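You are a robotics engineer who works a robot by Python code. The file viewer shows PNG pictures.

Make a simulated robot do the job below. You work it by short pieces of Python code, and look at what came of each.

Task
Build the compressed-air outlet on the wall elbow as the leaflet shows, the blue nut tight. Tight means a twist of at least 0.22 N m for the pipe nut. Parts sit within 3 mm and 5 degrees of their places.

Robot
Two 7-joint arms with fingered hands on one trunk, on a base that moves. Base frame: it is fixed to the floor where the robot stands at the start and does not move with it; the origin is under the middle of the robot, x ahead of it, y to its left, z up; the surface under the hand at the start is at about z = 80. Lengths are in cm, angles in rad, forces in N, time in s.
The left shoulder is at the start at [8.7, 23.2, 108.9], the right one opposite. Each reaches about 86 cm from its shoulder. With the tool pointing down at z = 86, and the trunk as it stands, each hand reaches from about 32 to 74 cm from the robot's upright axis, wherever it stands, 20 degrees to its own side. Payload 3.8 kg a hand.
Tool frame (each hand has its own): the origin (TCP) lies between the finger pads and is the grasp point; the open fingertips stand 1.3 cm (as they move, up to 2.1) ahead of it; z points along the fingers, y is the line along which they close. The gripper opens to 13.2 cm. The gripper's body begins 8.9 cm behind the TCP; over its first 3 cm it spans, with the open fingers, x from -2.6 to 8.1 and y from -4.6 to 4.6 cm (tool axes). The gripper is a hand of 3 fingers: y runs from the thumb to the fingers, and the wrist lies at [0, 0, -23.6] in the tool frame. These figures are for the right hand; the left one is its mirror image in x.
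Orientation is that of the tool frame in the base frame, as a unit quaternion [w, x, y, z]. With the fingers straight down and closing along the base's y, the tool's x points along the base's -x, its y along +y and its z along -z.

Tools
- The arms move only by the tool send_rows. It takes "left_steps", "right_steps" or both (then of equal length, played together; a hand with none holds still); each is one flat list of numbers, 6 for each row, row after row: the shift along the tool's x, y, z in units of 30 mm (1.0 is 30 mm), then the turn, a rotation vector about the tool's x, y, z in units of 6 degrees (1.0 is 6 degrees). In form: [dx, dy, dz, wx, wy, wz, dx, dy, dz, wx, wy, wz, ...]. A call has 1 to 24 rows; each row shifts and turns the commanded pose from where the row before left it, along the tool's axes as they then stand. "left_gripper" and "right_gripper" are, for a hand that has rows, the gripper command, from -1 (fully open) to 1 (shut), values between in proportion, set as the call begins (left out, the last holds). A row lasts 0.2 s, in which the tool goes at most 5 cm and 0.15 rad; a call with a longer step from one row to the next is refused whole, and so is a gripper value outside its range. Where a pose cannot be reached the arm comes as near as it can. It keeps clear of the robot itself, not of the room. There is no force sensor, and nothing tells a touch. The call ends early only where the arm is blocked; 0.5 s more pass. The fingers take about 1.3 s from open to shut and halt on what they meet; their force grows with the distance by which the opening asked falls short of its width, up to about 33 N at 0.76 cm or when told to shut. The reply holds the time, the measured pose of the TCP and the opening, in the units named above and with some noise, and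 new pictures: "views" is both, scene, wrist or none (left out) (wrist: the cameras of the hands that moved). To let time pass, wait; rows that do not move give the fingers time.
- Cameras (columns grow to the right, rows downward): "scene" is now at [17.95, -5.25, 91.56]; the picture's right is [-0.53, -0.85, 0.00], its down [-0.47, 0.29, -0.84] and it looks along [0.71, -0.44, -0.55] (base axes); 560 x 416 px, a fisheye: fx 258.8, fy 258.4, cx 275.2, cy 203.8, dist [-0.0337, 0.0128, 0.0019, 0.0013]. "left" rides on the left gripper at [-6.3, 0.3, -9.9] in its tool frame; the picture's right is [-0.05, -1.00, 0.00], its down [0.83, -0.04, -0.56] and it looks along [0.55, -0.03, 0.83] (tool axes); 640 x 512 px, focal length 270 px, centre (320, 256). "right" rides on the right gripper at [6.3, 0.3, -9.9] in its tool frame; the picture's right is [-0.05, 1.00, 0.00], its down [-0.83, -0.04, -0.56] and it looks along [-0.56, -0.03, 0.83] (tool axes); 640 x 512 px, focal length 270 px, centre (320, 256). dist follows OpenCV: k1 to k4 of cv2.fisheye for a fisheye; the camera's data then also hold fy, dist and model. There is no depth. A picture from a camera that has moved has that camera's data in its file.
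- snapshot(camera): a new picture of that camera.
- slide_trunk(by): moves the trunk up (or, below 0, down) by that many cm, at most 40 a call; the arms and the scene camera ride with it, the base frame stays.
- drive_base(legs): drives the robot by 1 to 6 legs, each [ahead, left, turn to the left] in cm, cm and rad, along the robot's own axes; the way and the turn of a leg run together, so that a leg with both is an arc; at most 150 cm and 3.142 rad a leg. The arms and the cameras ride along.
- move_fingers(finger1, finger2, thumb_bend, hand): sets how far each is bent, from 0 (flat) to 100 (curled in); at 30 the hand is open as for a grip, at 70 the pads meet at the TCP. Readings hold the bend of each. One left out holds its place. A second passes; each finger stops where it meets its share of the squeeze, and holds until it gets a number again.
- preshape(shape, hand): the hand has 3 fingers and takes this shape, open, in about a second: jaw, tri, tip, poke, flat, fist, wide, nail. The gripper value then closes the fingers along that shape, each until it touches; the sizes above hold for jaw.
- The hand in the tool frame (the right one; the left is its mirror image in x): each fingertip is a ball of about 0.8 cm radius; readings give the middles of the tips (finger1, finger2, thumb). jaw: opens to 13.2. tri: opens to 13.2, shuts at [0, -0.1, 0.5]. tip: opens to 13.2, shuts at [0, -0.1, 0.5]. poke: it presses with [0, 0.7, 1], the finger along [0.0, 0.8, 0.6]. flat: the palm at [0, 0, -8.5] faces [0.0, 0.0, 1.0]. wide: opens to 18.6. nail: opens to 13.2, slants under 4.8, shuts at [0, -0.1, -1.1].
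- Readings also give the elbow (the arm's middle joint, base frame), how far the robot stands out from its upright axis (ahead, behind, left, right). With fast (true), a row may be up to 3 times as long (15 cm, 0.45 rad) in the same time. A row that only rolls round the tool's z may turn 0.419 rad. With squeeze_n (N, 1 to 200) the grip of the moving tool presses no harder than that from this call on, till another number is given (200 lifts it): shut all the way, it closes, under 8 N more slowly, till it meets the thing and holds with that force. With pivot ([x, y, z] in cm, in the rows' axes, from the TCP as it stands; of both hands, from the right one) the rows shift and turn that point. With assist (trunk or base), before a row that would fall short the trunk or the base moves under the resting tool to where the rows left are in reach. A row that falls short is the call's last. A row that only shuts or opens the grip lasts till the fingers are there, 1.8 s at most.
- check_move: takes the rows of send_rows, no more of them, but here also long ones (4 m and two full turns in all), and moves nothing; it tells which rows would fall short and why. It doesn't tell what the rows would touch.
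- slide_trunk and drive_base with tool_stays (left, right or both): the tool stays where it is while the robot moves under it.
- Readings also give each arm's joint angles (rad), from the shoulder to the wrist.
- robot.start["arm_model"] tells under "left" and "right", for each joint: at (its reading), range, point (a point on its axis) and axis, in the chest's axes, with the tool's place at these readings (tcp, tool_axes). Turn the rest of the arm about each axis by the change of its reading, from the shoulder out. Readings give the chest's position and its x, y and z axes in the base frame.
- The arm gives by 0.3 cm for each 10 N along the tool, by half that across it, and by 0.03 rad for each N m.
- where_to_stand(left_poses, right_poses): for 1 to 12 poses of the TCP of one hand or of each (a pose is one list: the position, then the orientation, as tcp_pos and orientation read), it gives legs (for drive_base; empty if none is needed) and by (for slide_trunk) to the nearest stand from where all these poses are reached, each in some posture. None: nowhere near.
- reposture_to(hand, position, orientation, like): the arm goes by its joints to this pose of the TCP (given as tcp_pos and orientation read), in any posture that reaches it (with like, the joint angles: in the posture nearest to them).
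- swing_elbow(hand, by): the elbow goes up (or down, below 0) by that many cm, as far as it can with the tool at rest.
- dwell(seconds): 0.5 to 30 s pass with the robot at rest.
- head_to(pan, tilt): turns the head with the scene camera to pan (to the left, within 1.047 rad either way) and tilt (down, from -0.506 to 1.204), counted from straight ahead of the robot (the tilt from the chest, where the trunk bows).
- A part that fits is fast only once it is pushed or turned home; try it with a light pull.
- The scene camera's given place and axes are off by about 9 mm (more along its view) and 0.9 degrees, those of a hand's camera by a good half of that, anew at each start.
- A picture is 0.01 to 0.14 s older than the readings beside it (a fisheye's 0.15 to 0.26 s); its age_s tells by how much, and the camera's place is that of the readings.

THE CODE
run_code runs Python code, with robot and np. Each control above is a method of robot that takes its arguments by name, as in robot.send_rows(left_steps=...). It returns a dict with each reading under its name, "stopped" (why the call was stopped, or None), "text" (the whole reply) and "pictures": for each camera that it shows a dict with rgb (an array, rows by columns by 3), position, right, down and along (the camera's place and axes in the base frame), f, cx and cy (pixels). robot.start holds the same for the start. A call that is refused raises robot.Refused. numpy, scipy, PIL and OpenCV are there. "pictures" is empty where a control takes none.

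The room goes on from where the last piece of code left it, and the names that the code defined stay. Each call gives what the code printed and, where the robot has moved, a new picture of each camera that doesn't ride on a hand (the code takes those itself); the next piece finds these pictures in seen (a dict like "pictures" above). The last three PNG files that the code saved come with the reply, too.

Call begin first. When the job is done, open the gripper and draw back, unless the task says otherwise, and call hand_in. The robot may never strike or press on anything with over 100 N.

Request:
begin()

```text
The code runs in /workdir/runs/start0.
t: 0.0
left_tcp_pos: [49.92, 8.88, 103.26]
left_orientation: [0.001, 0.0, 1.0, 0.0]
left_finger_gap: 13.17
left_shape: jaw
left_bend: [30.0, 30.0, 30.0]
left_fingertips: [[-1.2, 7.42, 0.48], [1.24, 7.48, 0.47], [0.06, -7.52, 0.44]]
left_joint angles: [2.396, 0.993, -1.442, 1.614, -1.136, 1.67, -0.414]
left_elbow: [35.83, 34.73, 122.73]
right_tcp_pos: [33.19, -28.8, 114.19]
right_orientation: [0.0, 0.0, 1.0, 0.0]
right_finger_gap: 13.18
right_shape: jaw
right_bend: [30.0, 30.0, 30.0]
right_fingertips: [[1.23, 7.37, 0.47], [-1.2, 7.45, 0.54], [0.01, -7.47, 0.31]]
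right_joint angles: [0.625, 2.353, 0.457, 1.888, -0.648, 1.778, 2.3]
right_elbow: [10.82, -46.96, 129.36]
trunk travel left (down, up): [-37.5, 10.7]
robot x, y, heading: [0.05, -0.03, 0.002]
stands out: [58.6, 28.0, 41.5, 54.6]
chest position: [4.02, 0.05, 107.35]
chest axes: [[0.8929, 0.0, -0.4503], [0.0, 1.0, 0.0], [0.4503, 0.0, 0.8929]]
head pan, tilt: [-0.555, 0.581]
at 0 s; pictures: scene
```

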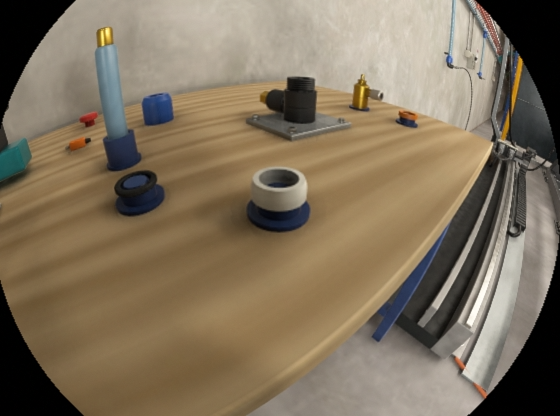

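```python
from PIL import Image
import json
print({k:v for k,v in robot.start.items() if k not in('pictures','text')})
def save(p,name,scale=1):
    im=Image.fromarray(p['rgb'])
    if scale!=1: im=im.resize((int(im.width*scale),int(im.height*scale)),Image.LANCZOS)
    im.save(name)
for c in ['left','right']:
    r=robot.snapshot(camera=c)
    p=r['pictures'][c]
    print({k:v for k,v in p.items() if k!='rgb'})
    save(p,c+'.png',1.5)
print(r['text'])
```

```text
{'stopped': None, 't': 0.0, 'left_tcp_pos': [49.92, 8.88, 103.26], 'left_orientation': [0.001, 0.0, 1.0, 0.0], 'left_finger_gap': 13.17, 'left_shape': 'jaw', 'left_bend': [30.0, 30.0, 30.0], 'left_fingertips': [[-1.2, 7.42, 0.48], [1.24, 7.48, 0.47], [0.06, -7.52, 0.44]], 'left_joint angles': [2.396, 0.993, -1.442, 1.614, -1.136, 1.67, -0.414], 'left_elbow': [35.83, 34.73, 122.73], 'right_tcp_pos': [33.19, -28.8, 114.19], 'right_orientation': [0.0, 0.0, 1.0, 0.0], 'right_finger_gap': 13.18, 'right_shape': 'jaw', 'right_bend': [30.0, 30.0, 30.0], 'right_fingertips': [[1.23, 7.37, 0.47], [-1.2, 7.45, 0.54], [0.01, -7.47, 0.31]], 'right_joint angles': [0.625, 2.353, 0.457, 1.888, -0.648, 1.778, 2.3], 'right_elbow': [10.82, -46.96, 129.36], 'trunk travel left (down, up)': [-37.5, 10.7], 'robot x, y, heading': [0.05, -0.03, 0.002], 'stands out': [58.6, 28.0, 41.5, 54.6], 'chest position': [4.02, 0.05, 107.35], 'chest axes': [[0.8929, 0.0, -0.4503], [0.0, 1.0, 0.0], [0.4503, 0.0, 0.8929]], 'head pan, tilt': [-0.555, 0.581], 'arm_model': {'left': {'at': [2.39564, 0.99274, -1.44234, 1.61408, -1.13603, 1.67028, -0.41434], 'range': [[-1.15192, 2.96706], [-0.40143, 2.56563], [-2.56563, 2.56563], [0.03491, 2.51327], [-2.86234, 2.86234], [-2.00713, 2.00713], [-3.00197, 3.00197]], 'point': [[2.0, 17.39, 0.0], [3.38, 23.24,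 3.38], [8.44, 27.53, 10.43], [21.21, 34.89, 27.76], [25.78, 27.42, 32.53], [32.11, 8.99, 38.0], [34.6, 8.99, 33.09]], 'axis': [[0.0, -0.9553, -0.2955], [-0.7344, -0.2006, 0.6484], [-0.5222, -0.4431, -0.7286], [0.7839, 0.0869, -0.6147], [-0.3128, 0.9106, -0.2702], [0.8165, 0.4031, 0.4132], [-0.4517, 0.0004, 0.8922]], 'slides': [False, False, False, False, False, False, False], 'tcp': [42.79, 8.98, 16.91], 'tool_axes': [[-0.8922, -0.0006, -0.4517], [-0.0004, 1.0, -0.0007], [0.4517, -0.0004, -0.8922]]}, 'right': {'at': [0.62483, 2.3534, 0.45745, 1.88862, -0.64839, 1.77779, 2.30034], 'range': [[-1.15192, 2.96706], [-0.40143, 2.56563], [-2.56563, 2.56563], [0.03491, 2.51327], [-2.86234, 2.86234], [-2.00713, 2.00713], [-3.00197, 3.00197]], 'point': [[2.0, -17.39, 0.0], [3.19, -24.18, 0.37], [0.57, -31.29, 6.38], [-4.08, -46.56, 22.6], [0.94, -42.0, 29.92], [12.24, -28.81, 40.29], [14.72, -28.81, 35.38]], 'axis': [[0.0, -0.9553, 0.2955], [-0.8111, -0.1728, -0.5588], [-0.2714, -0.735, 0.6214], [-0.8231, 0.5119, 0.2459], [0.5587, 0.6521, 0.5125], [-0.5945, 0.7457, -0.3008], [0.4511, -0.0003, -0.8925]], 'slides': [False, False, False, False, False, False, False], 'tcp': [22.9, -28.81, 19.19], 'tool_axes': [[-0.8925, 0.0004, -0.4511], [0.0005, 1.0, -0.0001], [0.4511, -0.0003, -0.8925]]}}}
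{'position': array([ 56.06,   9.23, 113.14]), 'right': array([ 5.150e-02, -9.987e-01,  2.000e-04]), 'down': array([-0.8313, -0.0427,  0.5543]), 'along': array([-0.5535, -0.0288, -0.8324]), 'f': 269.9, 'cx': 320.0, 'cy': 256.0, 'age_s': 0.026}
{'position': array([ 27.05, -28.43, 124.21]), 'right': array([ 5.230e-02,  9.986e-01, -4.000e-04]), 'down': array([ 0.8293, -0.0432,  0.5572]), 'along': array([ 0.5564, -0.0295, -0.8304]), 'f': 269.9, 'cx': 320.0, 'cy': 256.0, 'age_s': 0.041}
taken
at 0 s; pictures: left.png, right.png
```

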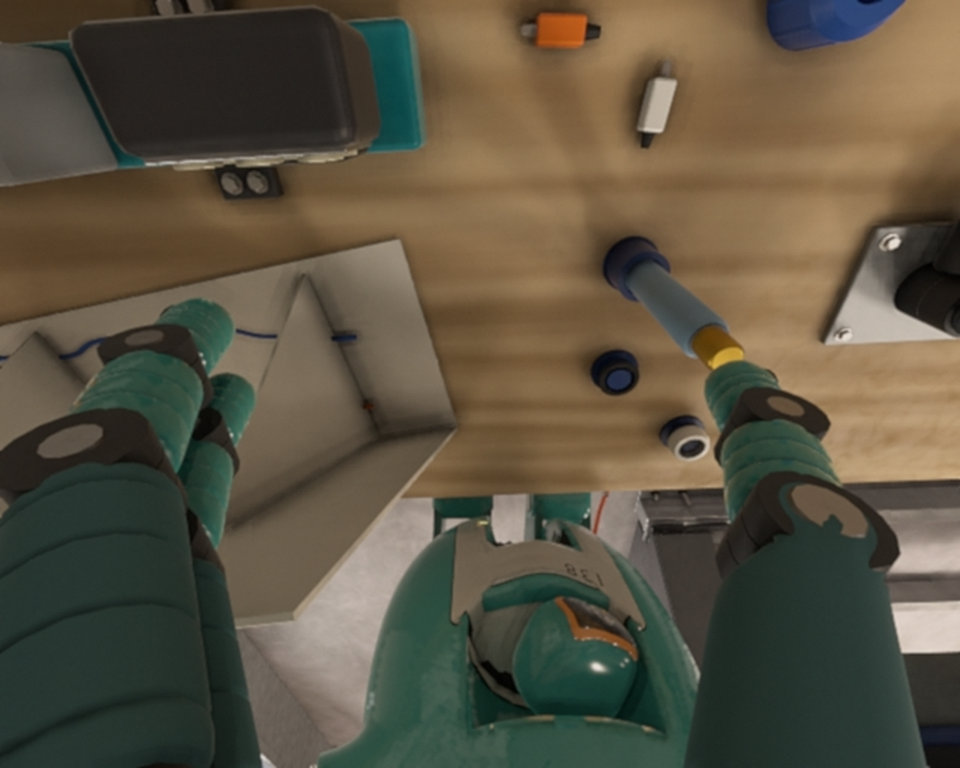

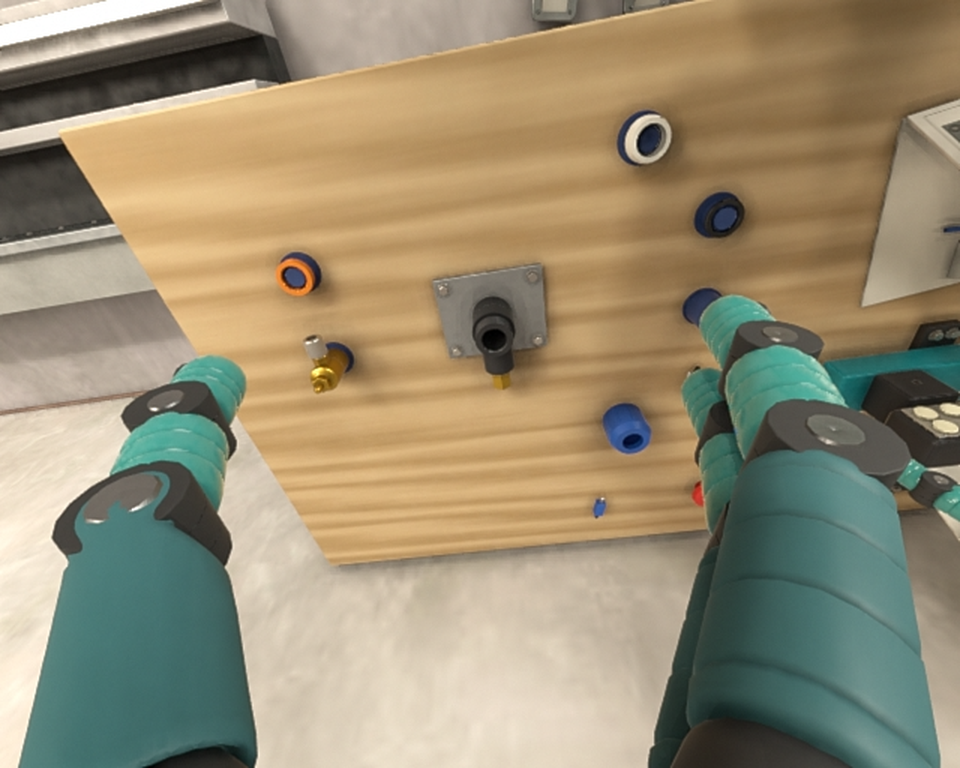

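```python
r=robot.head_to(pan=0.7,tilt=0.35)
p=r['pictures']['scene']; print({k:v for k,v in p.items() if k!='rgb'})
save(p,'s1.png',2)
```

```text
{'position': array([17.53,  6.75, 93.92]), 'right': array([ 0.6428, -0.766 ,  0.    ]), 'down': array([-0.2645, -0.2219, -0.9385]), 'along': array([ 0.719 ,  0.6033, -0.3452]), 'f': 258.8, 'cx': 275.2, 'cy': 203.8, 'fy': 258.4, 'dist': array([-0.0337,  0.0128,  0.0019,  0.0013]), 'model': 'fisheye', 'age_s': 0.196}
at 2 s; pictures: scene, s1.png
```

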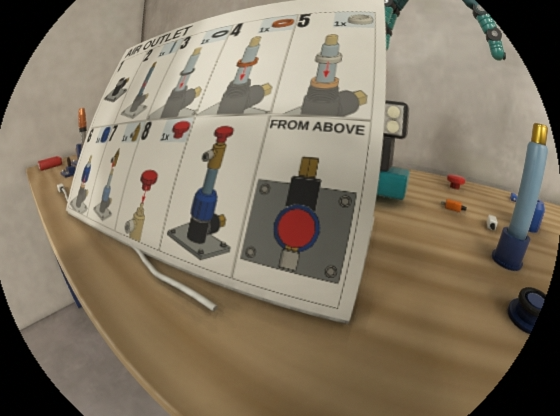

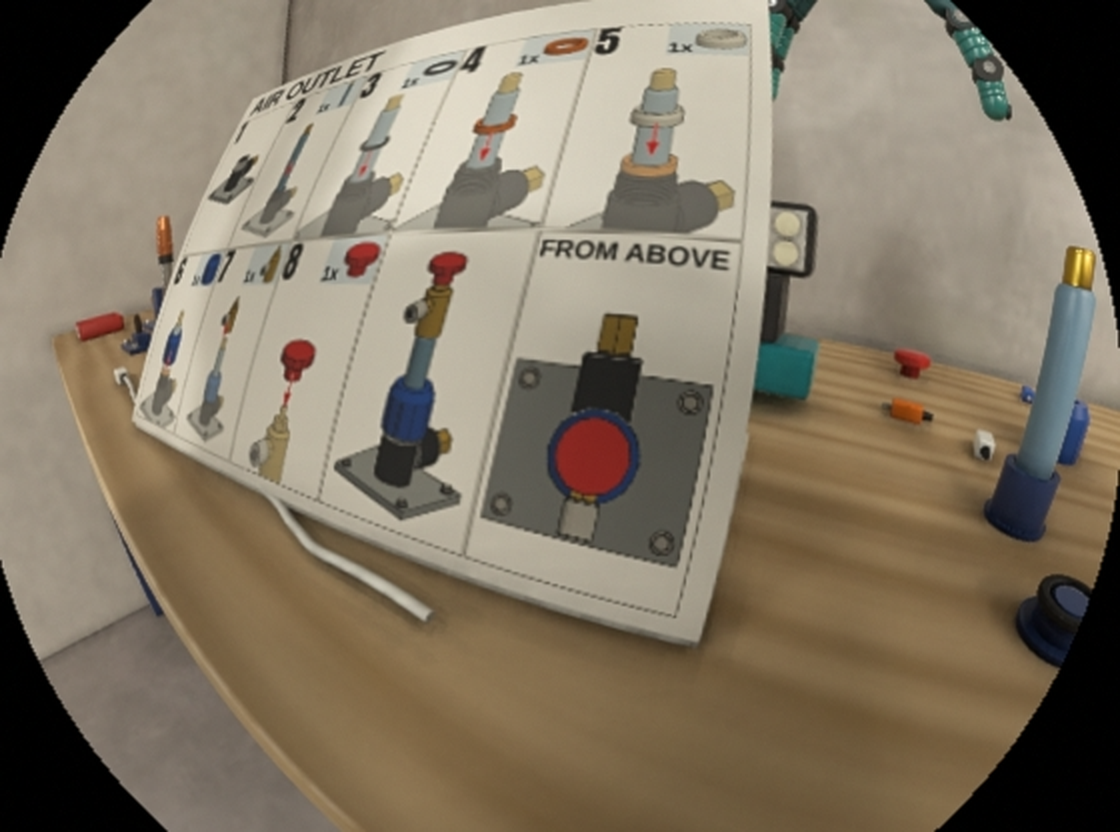

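```python
import cv2
from scipy.spatial.transform import Rotation as Rot
def ray(p,u,v):
    u=np.asarray(u,float);v=np.asarray(v,float)
    if p.get('model')=='fisheye':
        x=(u-p['cx'])/p['f'];y=(v-p['cy'])/p['fy']
        td=np.hypot(x,y);th=td.copy();k=p['dist']
        for i in range(20):
            th=td/(1+k[0]*th**2+k[1]*th**4+k[2]*th**6+k[3]*th**8)
        s=np.where(td>1e-9,np.sin(th)/np.maximum(td,1e-9),1)
        d=np.stack([x*s,y*s,np.cos(th)],-1)
    else:
        d=np.stack([(u-p['cx'])/p['f'],(v-p['cy'])/p['f'],np.ones_like(u)],-1)
    R=np.stack([p['right'],p['down'],p['along']],0)
    d=d@R
    return d/np.linalg.norm(d,axis=-1,keepdims=True)
def proj(p,X):
    X=np.asarray(X,float)
    R=np.stack([p['right'],p['down'],p['along']],0)
    c=(X-p['position'])@R.T
    if p.get('model')=='fisheye':
        rr=np.hypot(c[...,0],c[...,1]);th=np.arctan2(rr,c[...,2]);k=p['dist']
        td=th*(1+k[0]*th**2+k[1]*th**4+k[2]*th**6+k[3]*th**8)
        s=td/np.maximum(rr,1e-9)
        return np.stack([p['cx']+p['f']*c[...,0]*s,p['cy']+p['fy']*c[...,1]*s],-1)
    return np.stack([p['cx']+p['f']*c[...,0]/c[...,2],p['cy']+p['f']*c[...,1]/c[...,2]],-1)
def onz(p,u,v,z):
    d=ray(p,u,v);return p['position']+d*((z-p['position'][2])/d[...,2])[...,None]
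def rectify(p,fw,f=600,W=1200,H=900,up=(0,0,1)):
    fw=np.array(fw,float);fw/=np.linalg.norm(fw)
    rt=np.cross(fw,up);rt/=np.linalg.norm(rt);dn=np.cross(fw,rt)
    u,v=np.meshgrid(np.arange(W)-W/2,np.arange(H)-H/2)
    X=p['position']+fw*f+rt*u[...,None]+dn*v[...,None]
    m=proj(p,X).astype(np.float32)
    return cv2.remap(p['rgb'],m[...,0],m[...,1],cv2.INTER_CUBIC)
r=robot.head_to(pan=1.04,tilt=0.3)
p=r['pictures']['scene']; print({k:v for k,v in p.items() if k!='rgb'})
ps1=p
Image.fromarray(rectify(p,p['along'],f=650,W=1400,H=1000)).save('s1.png')
```

```text
{'position': array([16.84,  7.57, 94.48]), 'right': array([ 0.7175, -0.6966,  0.    ]), 'down': array([-0.2048, -0.211 , -0.9558]), 'along': array([ 0.6658,  0.6858, -0.2941]), 'f': 258.8, 'cx': 275.2, 'cy': 203.8, 'fy': 258.4, 'dist': array([-0.0337,  0.0128,  0.0019,  0.0013]), 'model': 'fisheye', 'age_s': 0.195}
at 3 s; pictures: scene, s1.png
```

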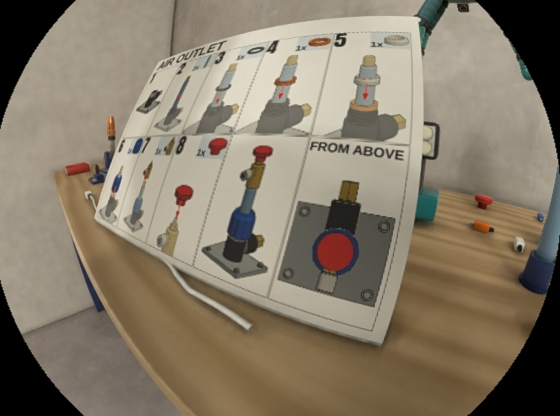

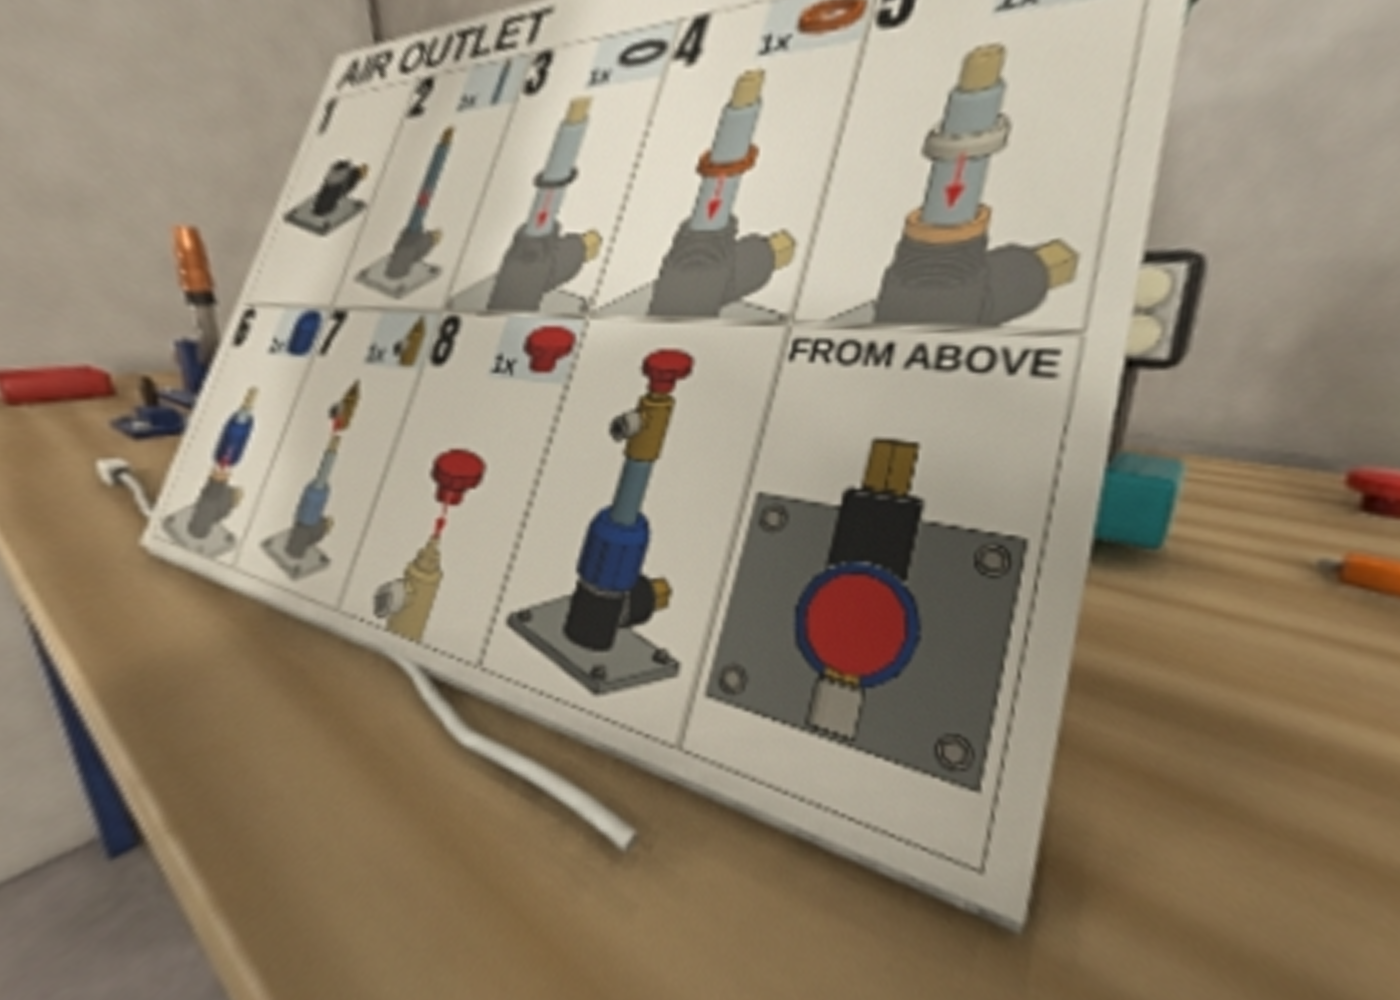

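```python
print('leaflet BR',onz(ps1,382,343,80),'BL',onz(ps1,95,220,80))
print('TR ray',ray(ps1,420,18),'TL',ray(ps1,155,55))
pr=robot.snapshot(camera='right')['pictures']['right']
pl=robot.snapshot(camera='left')['pictures']['left']
for n,(u,v,z) in dict(white=(645,138,82),black=(719,215,82),orange=(297,275,82),pipeholder=(703,307,81),nut=(626,424,82),valve=(338,357,80.5),elbowtop=(493,335,87),pl1=(433,282,80.5),pl2=(542,264,80.5),pl3=(548,347,80.5),pl4=(451,359,80.5),red=(700,493,81),corner=(62,130,80),corner2=(330,565,80)).items():
    print(n,onz(pr,u/1.5,v/1.5,z).round(1))
for n,(u,v,z) in dict(white=(688,438,82),black=(617,373,82),pipeholder=(633,265,81),lTR=(455,428,100)).items():
    print(n,onz(pl,u/1.5,v/1.5,z).round(1))
def tri(obs):
    A=np.zeros((3,3));b=np.zeros(3)
    for p,u,v in obs:
        d=ray(p,u,v);M=np.eye(3)-np.outer(d,d);A+=M;b+=M@p['position']
    X=np.linalg.solve(A,b)
    return X,[np.round(proj(p,X)-[u,v],1) for p,u,v in obs]
p0=robot.start['pictures']['scene']
print('leaflet TR',tri([(ps1,420,18),(pl,455/1.5,428/1.5)]))
print('pipe top',tri([(p0,104,29),(pl,727/1.5,356/1.5)]))
print('elbow top',tri([(p0,301,79),(pr,493/1.5,337/1.5)]))
print('white',tri([(p0,278,178),(pr,648/1.5,138/1.5),(pl,690/1.5,443/1.5)]))
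```

```text
leaflet BR [30.90199451 10.73606895 80.        ] BL [18.32096286 57.37322177 80.        ]
TR ray [0.88127135 0.20239572 0.42707935] TL [0.28832828 0.91179023 0.29241303]
white [ 29.7 -13.9  82. ]
black [36.6 -5.5 82. ]
orange [ 40.4 -48.6  82. ]
pipeholder [46.8 -4.  81. ]
nut [ 62.8 -10.7  82. ]
valve [ 51.4 -47.4  80.5]
elbowtop [ 46.  -28.1  87. ]
pl1 [ 42.4 -34.5  80.5]
pl2 [ 41.  -22.4  80.5]
pl3 [ 51.3 -21.4  80.5]
pl4 [ 52.4 -33.4  80.5]
red [78.4  3.4 81. ]
corner [ 26.4 -67.2  80. ]
corner2 [ 96.1 -60.3  80. ]
white [ 29.9 -13.3  82. ]
black [37.2 -4.2 82. ]
pipeholder [46.7 -3.5 81. ]
lTR [ 45.    9.7 100. ]
leaflet TR (array([ 50.68008695,  12.24257038, 109.21714289]), [array([23.4, 10. ]), array([-127.4,   65.8])])
pipe top (array([47.18667292, -3.06299791, 96.67767501]), [array([-1.6,  1.7]), array([3.5, 1.3])])
elbow top (array([ 46.25919757, -27.62484674,  87.97126679]), [array([4.7, 1.7]), array([3.4, 2.9])])
white (array([ 30.06762279, -13.38027454,  83.2680212 ]), [array([5.5, 9. ]), array([4.5, 3.4]), array([3.7, 1.4])])
at 3 s; pictures: none, as the robot has not moved
```

```python
def q2R(q): return Rot.from_quat([q[1],q[2],q[3],q[0]]).as_matrix()
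def R2q(R):
    q=Rot.from_matrix(R).as_quat();return [q[3],q[0],q[1],q[2]]
last={}
def upd(r):
    for k,v in r.items():
        if k not in('pictures','text'): last[k]=v
    return r
upd(robot.start)
def pose(h): return np.array(last[h+'_tcp_pos'],float),q2R(last[h+'_orientation'])
cmd={h:pose(h) for h in('left','right')}
def sync(h): cmd[h]=pose(h)
def rows_between(P0,R0,P1,R1,step=3.0,ang=0.12,n=None):
    rv=Rot.from_matrix(R0.T@R1).as_rotvec()
    if n is None: n=max(1,int(np.ceil(max(np.linalg.norm(P1-P0)/step,np.linalg.norm(rv)/ang)-1e-6)))
    rows=[];R=R0.copy()
    for i in range(n):
        d=R.T@((P1-P0)/n)
        rows.append(list(d/3.0)+list(rv/n/np.radians(6)))
        R=R@Rot.from_rotvec(rv/n).as_matrix()
    return rows
def flat(rows): return [float(x) for r in rows for x in r]
def show(h):
    P,R=pose(h);e=Rot.from_matrix(R@cmd[h][1].T).as_rotvec()
    print(h,'t',last['t'],'P',P.round(2),'err',(P-cmd[h][0]).round(2),'rot err deg',np.degrees(e).round(2),'gap',last[h+'_finger_gap'],'stopped',last['stopped'])
def move(h,P=None,R=None,step=3.0,ang=0.12,grip=None,views=None,quiet=False,**kw):
    P0,R0=cmd[h]
    P=P0.copy() if P is None else np.array(P,float); R=R0.copy() if R is None else R
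    rows=rows_between(P0,R0,P,R,step,ang)
    for i in range(0,len(rows),24):
        a={h+'_steps':flat(rows[i:i+24])}
        if grip is not None and i==0: a[h+'_gripper']=grip
        if views and i+24>=len(rows): a['views']=views
        r=upd(robot.send_rows(**a,**kw))
        if r['stopped']:
            print('STOPPED',r['text']); sync(h); return r
    cmd[h]=(P,R)
    if not quiet: show(h)
    return r
def check(h,P,R):
    P0,R0=cmd[h]
    rows=rows_between(P0,R0,np.array(P,float),R,5,0.15)
    if len(rows)>24: rows=rows_between(P0,R0,np.array(P,float),R,n=24)
    return robot.check_move(**{h+'_steps':flat(rows)})['text']
r=move('left',cmd['left'][0]+[0,0,15]);print(r['text'])
```

```text
left t 4.4 P [ 49.75   9.11 118.35] err [-0.17  0.23  0.09] rot err deg [-0.11  0.11 -0.  ] gap 13.17 stopped None
t: 4.4
left_tcp_pos: [49.75, 9.11, 118.35]
left_orientation: [0.0, 0.0, 1.0, -0.001]
left_finger_gap: 13.17
left_shape: jaw
left_bend: [30.0, 30.0, 30.0]
left_fingertips: [[-1.2, 7.42, 0.48], [1.24, 7.48, 0.47], [0.06, -7.52, 0.44]]
left_joint angles: [2.627, 0.88, -1.388, 1.199, -1.04, 1.988, -0.56]
left_elbow: [33.34, 30.34, 128.7]
right_tcp_pos: [33.18, -28.8, 114.21]
right_orientation: [0.001, 0.0, 1.0, 0.0]
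right_finger_gap: 13.18
right_shape: jaw
right_bend: [30.0, 30.0, 30.0]
right_fingertips: [[1.23, 7.37, 0.47], [-1.2, 7.45, 0.54], [0.01, -7.47, 0.31]]
right_joint angles: [0.628, 2.354, 0.459, 1.885, -0.646, 1.782, 2.3]
right_elbow: [10.85, -46.46, 129.15]
left joints allow a turn about the tool's z of: [2.443, -3.665]
trunk travel left (down, up): [-37.5, 10.7]
robot x, y, heading: [0.05, -0.03, 0.002]
stands out: [58.5, 28.0, 37.1, 54.5]
chest position: [4.09, 0.03, 107.26]
chest axes: [[0.8917, 0.0, -0.4526], [0.0, 1.0, 0.0], [0.4526, 0.0, 0.8917]]
head pan, tilt: [0.801, 0.298]
at 4 s; pictures: scene
```

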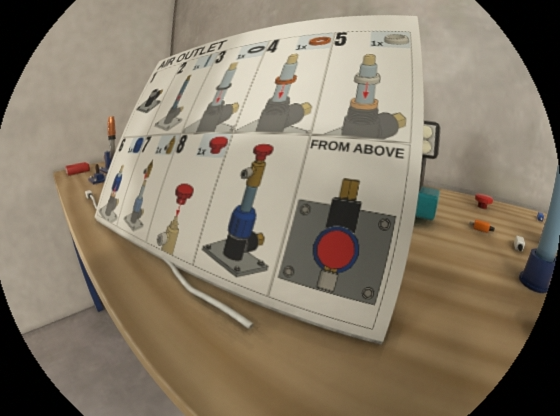

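```python
r=upd(robot.head_to(pan=0.25,tilt=0.2))
r=upd(robot.drive_base(legs=[[-10,0,0],[0,27,0]]))
print(r['text'])
p=r['pictures']['scene'];ps2=p
Image.fromarray(rectify(p,[0.96,0.26,-0.25],f=620,W=1500,H=900)).save('s1.png')
```

```text
t: 9.5
left_tcp_pos: [39.43, 36.0, 118.25]
left_orientation: [0.0, -0.003, 1.0, 0.0]
left_finger_gap: 13.17
left_shape: jaw
left_bend: [30.0, 30.0, 30.0]
left_fingertips: [[-1.2, 7.42, 0.48], [1.24, 7.48, 0.47], [0.06, -7.52, 0.44]]
left_joint angles: [2.627, 0.88, -1.388, 1.201, -1.04, 1.988, -0.559]
left_elbow: [23.19, 57.13, 128.38]
right_tcp_pos: [23.07, -1.96, 114.13]
right_orientation: [0.0, -0.002, 1.0, 0.0]
right_finger_gap: 13.18
right_shape: jaw
right_bend: [30.0, 30.0, 30.0]
right_fingertips: [[1.23, 7.37, 0.47], [-1.2, 7.45, 0.54], [0.01, -7.47, 0.31]]
right_joint angles: [0.628, 2.354, 0.459, 1.885, -0.648, 1.782, 2.3]
right_elbow: [0.53, -19.9, 129.4]
trunk travel left (down, up): [-37.4, 10.8]
robot x, y, heading: [-10.34, 26.81, 0.006]
stands out: [58.5, 28.0, 37.0, 54.6]
chest position: [-6.19, 26.82, 107.22]
chest axes: [[0.8917, 0.0043, -0.4525], [-0.0044, 1.0, 0.0007], [0.4525, 0.0014, 0.8917]]
head pan, tilt: [0.248, 0.199]
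at 10 s; pictures: scene, s1.png
```

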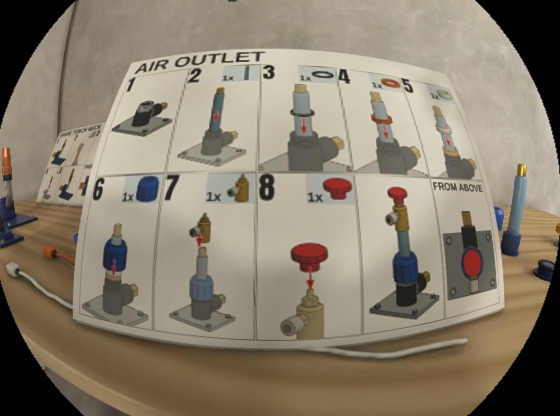

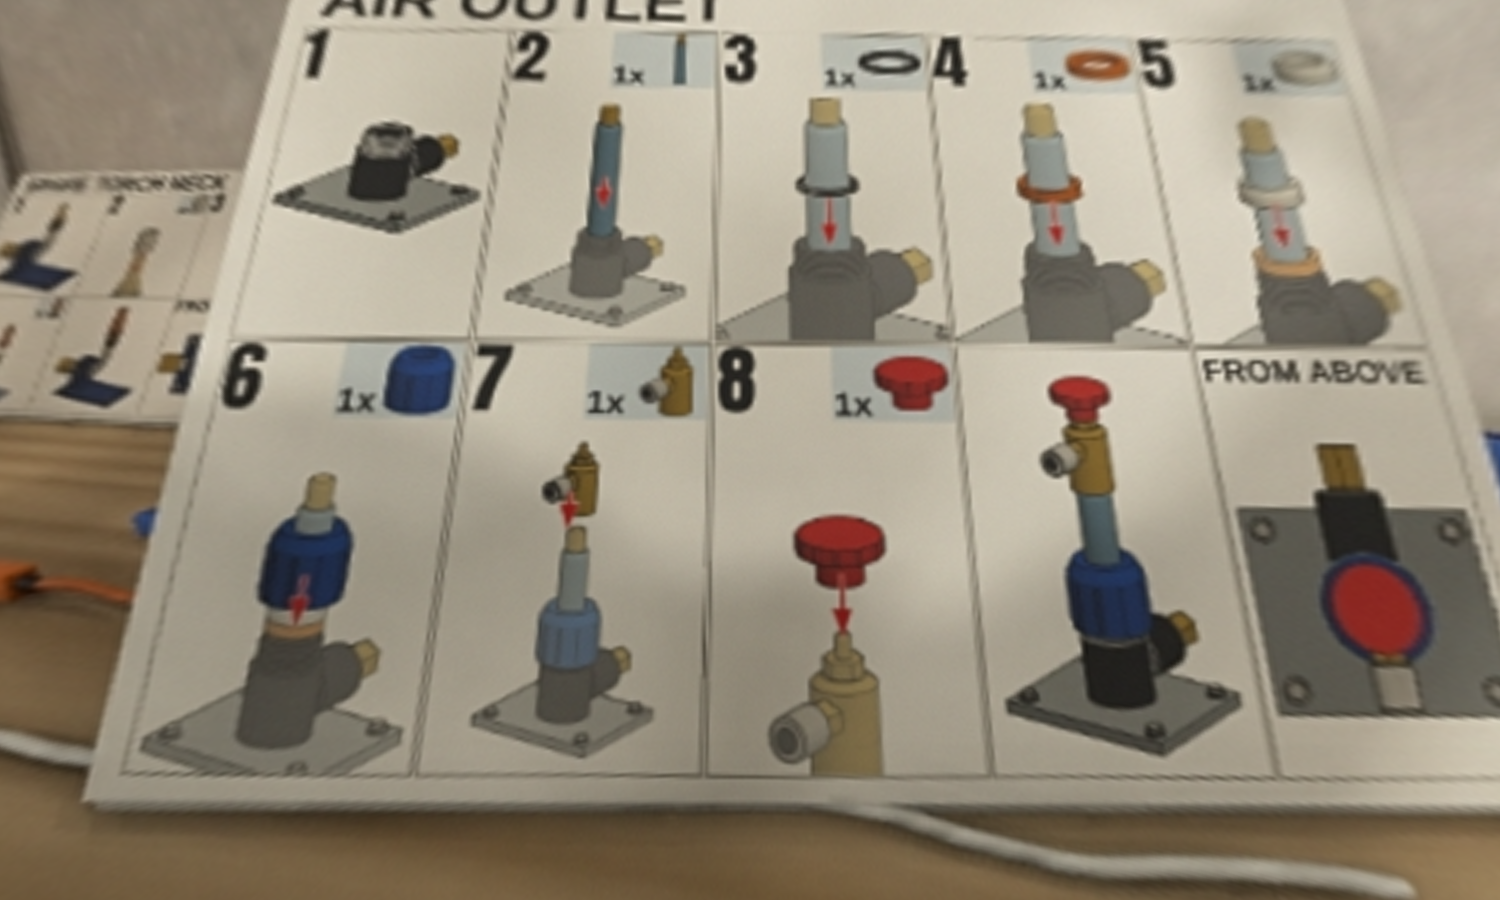

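```python
r=upd(robot.head_to(pan=-0.4,tilt=0.35))
r=upd(robot.drive_base(legs=[[0,-32,0],[9,0,-0.006]]))
sync('left');sync('right')
print(r['text'])
Rdown=np.array([[-1,0,0],[0,1,0],[0,0,-1.]])
def Rz(a): return Rot.from_euler('z',a,degrees=True).as_matrix()
def Rd(yaw): return Rz(yaw)@Rdown
for n,P in dict(white=(30,-13.4,83),black=(37,-4.5,83),orange=(40.4,-48.6,83),pipe=(47,-3.5,94),nut=(63,-10.7,83),valve=(51.4,-47.4,84),elbow=(46,-28,105),knob=(78,3,82)).items():
    print(n,robot.where_to_stand(right_poses=[list(P)+R2q(Rd(0))])['text'])
```

```text
t: 15.6
left_tcp_pos: [48.64, 4.19, 118.43]
left_orientation: [0.001, 0.0, 1.0, 0.0]
left_finger_gap: 13.17
left_shape: jaw
left_bend: [30.0, 30.0, 30.0]
left_fingertips: [[-1.2, 7.42, 0.48], [1.24, 7.48, 0.47], [0.06, -7.52, 0.44]]
left_joint angles: [2.627, 0.88, -1.388, 1.199, -1.04, 1.988, -0.559]
left_elbow: [32.5, 25.71, 128.48]
right_tcp_pos: [31.99, -33.69, 114.33]
right_orientation: [0.001, 0.0, 1.0, -0.001]
right_finger_gap: 13.18
right_shape: jaw
right_bend: [30.0, 30.0, 30.0]
right_fingertips: [[1.23, 7.37, 0.47], [-1.2, 7.45, 0.54], [0.01, -7.47, 0.31]]
right_joint angles: [0.628, 2.354, 0.459, 1.885, -0.646, 1.782, 2.3]
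right_elbow: [9.48, -51.46, 129.55]
trunk travel left (down, up): [-37.4, 10.8]
robot x, y, heading: [-1.41, -5.06, 0.0]
stands out: [58.4, 28.0, 37.1, 54.5]
chest position: [2.91, -4.93, 107.39]
chest axes: [[0.8919, -0.0001, -0.4522], [0.0002, 1.0, 0.0], [0.4522, -0.0001, 0.8919]]
head pan, tilt: [-0.4, 0.353]
white legs: []
by: 0.0
black legs: []
by: 0.0
orange legs: []
by: 0.0
pipe legs: [[0.0, 7.5, 0.0]]
by: 0.0
nut legs: [[7.5, 15.0, 0.0]]
by: 0.0
valve legs: []
by: 0.0
elbow legs: []
by: 0.0
knob legs: [[7.5, 0.0, 0.0], [0.0, 0.0, 1.047]]
by: 0.0
at 16 s; pictures: scene
```

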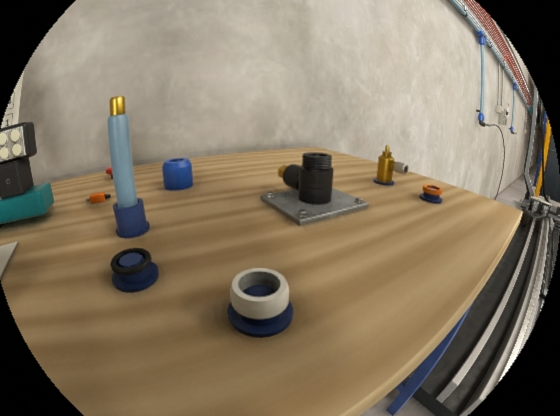

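```python
from scipy.optimize import least_squares
AM=robot.start['arm_model']
def chest():
    return np.array(last['chest position']),np.array(last['chest axes']).T
def fk_c(h,q):
    m=AM[h];R=np.eye(3);t=np.zeros(3);el=None
    for i in range(7):
        a=np.array(m['axis'][i]);a=a/np.linalg.norm(a);p=np.array(m['point'][i])
        if i==3: el=R@p+t
        Ri=Rot.from_rotvec(a*(q[i]-m['at'][i])).as_matrix()
        t=t+R@(p-Ri@p);R=R@Ri
    return R@np.array(m['tcp'])+t,R@np.array(m['tool_axes']).T,el
def fk(h,q):
    P,R,el=fk_c(h,q);c,C=chest();return c+C@P,C@R,c+C@el
for h in('left','right'):
    P,R,el=fk(h,last[h+'_joint angles']);print(P.round(2),last[h+'_tcp_pos'],R.round(3).tolist(),el.round(1))
def ik(h,P,R,q0=None,w=0.02):
    q0=np.array(last[h+'_joint angles'] if q0 is None else q0);rg=np.array(AM[h]['range'])
    def f(q):
        p,r,_=fk(h,q)
        return np.r_[p-P,20*Rot.from_matrix(r@R.T).as_rotvec(),w*(q-q0)]
    s=least_squares(f,np.clip(q0,rg[:,0]+.031,rg[:,1]-.031),bounds=(rg[:,0]+.03,rg[:,1]-.03))
    return s.x,np.linalg.norm(s.fun[:6])
shots={}
def snap(h,name=None,scale=1.5,sv=True):
    r=robot.snapshot(camera=h);p=dict(r['pictures'][h])
    if h!='scene':
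        p['tcp']=pose(h);p['hand']=h;p['tips']=last[h+'_fingertips']
    if name:
        shots[name]=p
        if sv: save(p,name+'.png',scale)
    return p
print(check('right',[44,-29,98],Rd(0)))
r=move('right',[44,-29,98],Rd(0));print(r['text'])
p=snap('right','e0',2)
```

```text
[ 48.56   4.17 118.4 ] [48.64, 4.19, 118.43] [[-1.0, -0.001, 0.001], [-0.001, 1.0, -0.001], [-0.001, -0.001, -1.0]] [ 32.2  25.4 128.6]
[ 31.94 -33.73 114.34] [31.99, -33.69, 114.33] [[-1.0, 0.0, 0.0], [0.0, 1.0, 0.001], [-0.0, 0.001, -1.0]] [  9.4 -51.5 129.4]
every row is in reach
right fingertips at the last pose, as now bent (base frame): [[42.9, -21.6, 97.4], [45.3, -21.6, 97.4], [44.1, -36.5, 97.5]]
right t 17.5 P [ 44.02 -29.06  97.92] err [ 0.02 -0.06 -0.08] rot err deg [-0.23  0.    0.  ] gap 13.18 stopped None
t: 17.5
left_tcp_pos: [48.73, 4.16, 118.24]
left_orientation: [0.001, 0.0, 1.0, 0.0]
left_finger_gap: 13.17
left_shape: jaw
left_bend: [30.0, 30.0, 30.0]
left_fingertips: [[-1.2, 7.42, 0.48], [1.24, 7.48, 0.47], [0.06, -7.52, 0.44]]
left_joint angles: [2.627, 0.88, -1.389, 1.201, -1.04, 1.986, -0.559]
left_elbow: [32.5, 25.71, 128.48]
right_tcp_pos: [44.02, -29.06, 97.92]
right_orientation: [0.0, 0.0, 1.0, -0.002]
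right_finger_gap: 13.18
right_shape: jaw
right_bend: [30.0, 30.0, 30.0]
right_fingertips: [[1.23, 7.37, 0.47], [-1.2, 7.45, 0.54], [0.01, -7.47, 0.31]]
right_joint angles: [-0.19, 2.47, 0.813, 1.843, -0.908, 1.326, 2.34]
right_elbow: [21.49, -47.71, 126.97]
right joints allow a turn about the tool's z of: [0.698, -5.411]
trunk travel left (down, up): [-37.4, 10.8]
robot x, y, heading: [-1.38, -5.07, 0.0]
stands out: [58.5, 28.0, 37.1, 50.8]
chest position: [3.03, -4.82, 107.39]
chest axes: [[0.8921, -0.0002, -0.4519], [0.0002, 1.0, 0.0], [0.4519, -0.0001, 0.8921]]
head pan, tilt: [-0.4, 0.353]
at 17 s; pictures: scene, e0.png
```

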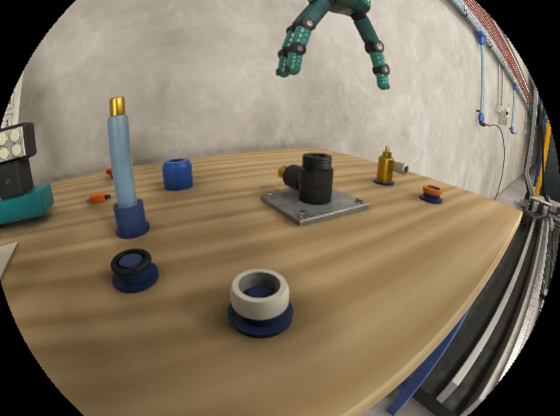

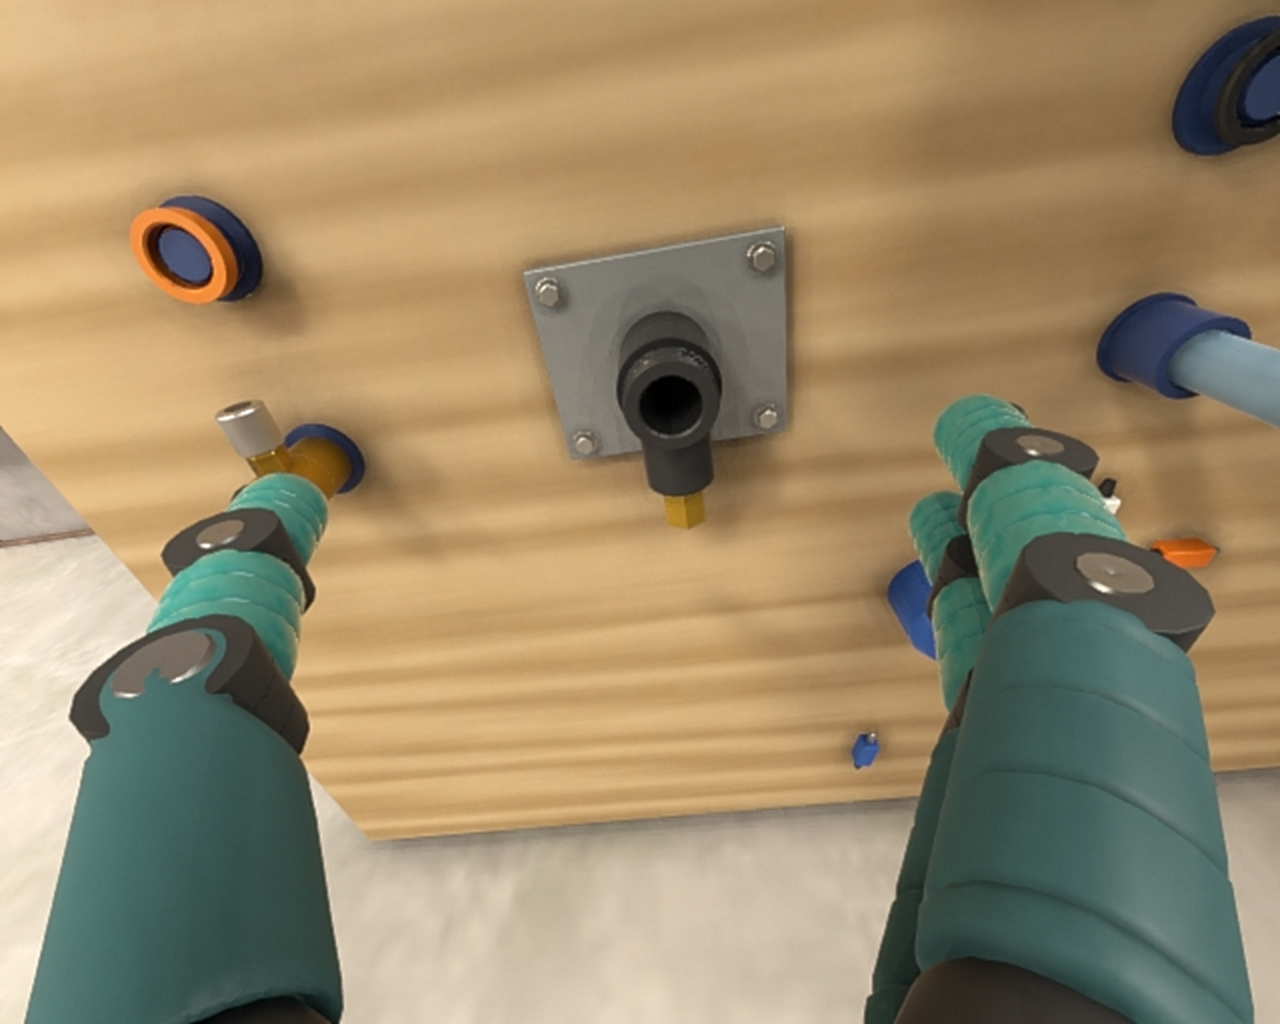

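```python
for i,(P,y) in enumerate([([46,-28,97],70),([46,-28,93],140),([46,-28,98],210),([46,-28,93],280)]):
    print(check('right',P,Rd(y))[:60])
    move('right',P,Rd(y),ang=0.14)
    snap('right','e%d'%(i+1),sv=False)
def sheet(names,fn,crop=None,scale=1,cols=2):
    ims=[Image.fromarray(shots[n]['rgb']) for n in names]
    if crop: ims=[im.crop(crop) for im in ims]
    ims=[im.resize((int(im.width*scale),int(im.height*scale)),Image.LANCZOS) for im in ims]
    W,H=ims[0].size;rows=(len(ims)+cols-1)//cols
    S=Image.new('RGB',(W*cols,H*rows))
    for i,im in enumerate(ims): S.paste(im,((i%cols)*W,(i//cols)*H))
    S.save(fn)
sheet(['e1','e2','e3','e4'],'a.png')
```

```text
every row is in reach
right fingertips at the last pose, as 
right t 19.8 P [ 46.07 -28.06  97.  ] err [ 0.07 -0.06  0.  ] rot err deg [-0.07  0.09  0.3 ] gap 13.18 stopped None
every row is in reach
right fingertips at the last pose, as 
right t 22.1 P [ 46.   -27.93  93.05] err [0.   0.07 0.05] rot err deg [-0.03  0.25  0.01] gap 13.18 stopped None
every row is in reach
right fingertips at the last pose, as 
right t 24.2 P [ 46.03 -27.92  97.93] err [ 0.03  0.08 -0.07] rot err deg [0.11 0.03 0.13] gap 13.18 stopped None
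every row is in reach
right fingertips at the last pose, as 
right t 26.6 P [ 46.03 -27.96  93.06] err [0.03 0.04 0.06] rot err deg [ 0.29  0.35 -0.02] gap 13.18 stopped None
at 27 s; pictures: scene, a.png
```

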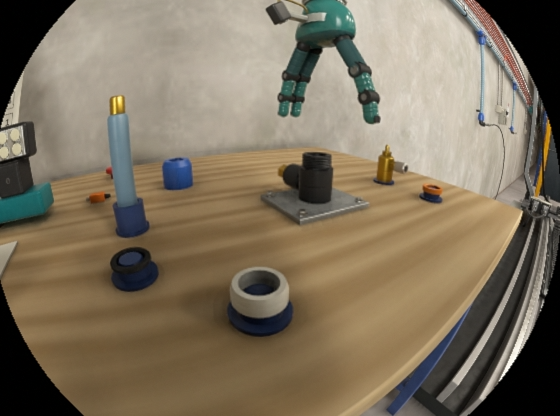

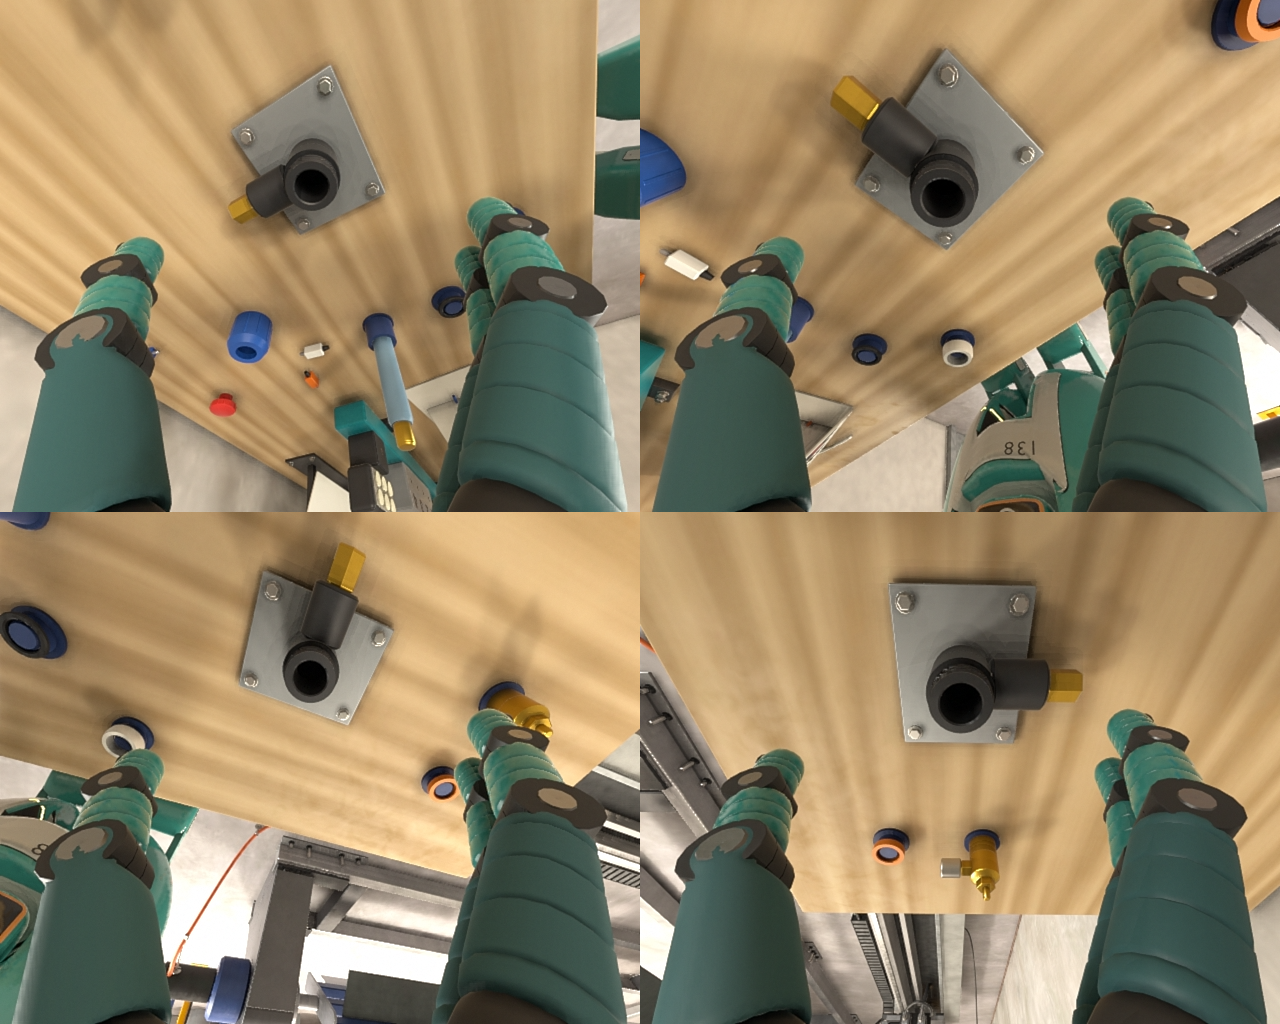

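```python
def Rt(ax,a): return Rot.from_euler(ax,a,degrees=True).as_matrix()
move('right',[46,-28,97],Rd(180),ang=0.14)
for i,(P,R) in enumerate([([44,-28,95],Rd(180)@Rt('y',35)),([45,-31,96],Rd(180)@Rt('x',30)),([43,-29,96],Rd(90)@Rt('y',-25)@Rt('x',25))]):
    print(R[:,2].round(2),check('right',P,R)[:200])
```

```text
right t 29.6 P [ 46.04 -28.    97.08] err [0.04 0.   0.08] rot err deg [ 0.11 -0.    0.  ] gap 13.18 stopped None
[ 0.57 -0.   -0.82] every row is in reach
right fingertips at the last pose, as now bent (base frame): [[45.3, -35.4, 95.3], [43.3, -35.4, 93.9], [44.3, -20.5, 94.7]]
[ 0.    0.5  -0.87] every row is in reach
right fingertips at the last pose, as now bent (base frame): [[46.2, -37.2, 91.9], [43.8, -37.2, 91.9], [45.0, -24.3, 99.4]]
[ 0.42  0.38 -0.82] every row is in reach
right fingertips at the last pose, as now bent (base frame): [[36.5, -28.6, 92.3], [36.5, -26.4, 93.3], [50.0, -30.2, 98.5]]
at 30 s; pictures: scene
```

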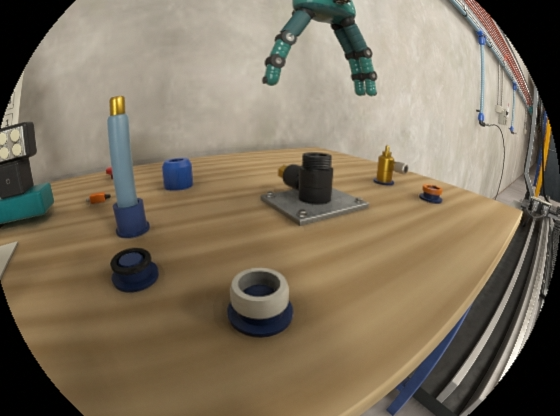

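```python
for i,(P,R) in enumerate([([44,-28,95],Rd(180)@Rt('y',35)),([45,-31,96],Rd(180)@Rt('x',30)),([43,-29,96],Rd(90)@Rt('y',-25)@Rt('x',25))]):
    move('right',P,R,ang=0.14)
    snap('right','e%d'%(i+5),sv=False)
sheet(['e5','e6','e7','e0'],'a.png')
print(last['right_joint angles'])
```

```text
right t 30.9 P [ 44.   -27.98  94.89] err [ 0.    0.02 -0.11] rot err deg [ 0.33 -0.28  0.1 ] gap 13.18 stopped None
right t 32.6 P [ 44.9  -30.95  96.  ] err [-0.1   0.05  0.  ] rot err deg [ 0.27  0.36 -0.02] gap 13.18 stopped None
right t 35.4 P [ 43.04 -29.05  95.98] err [ 0.04 -0.05 -0.02] rot err deg [ 0.22 -0.18 -0.14] gap 13.18 stopped None
[-0.417, 1.89, 1.07, 2.279, -1.358, 0.904, 1.016]
at 35 s; pictures: scene, a.png
```

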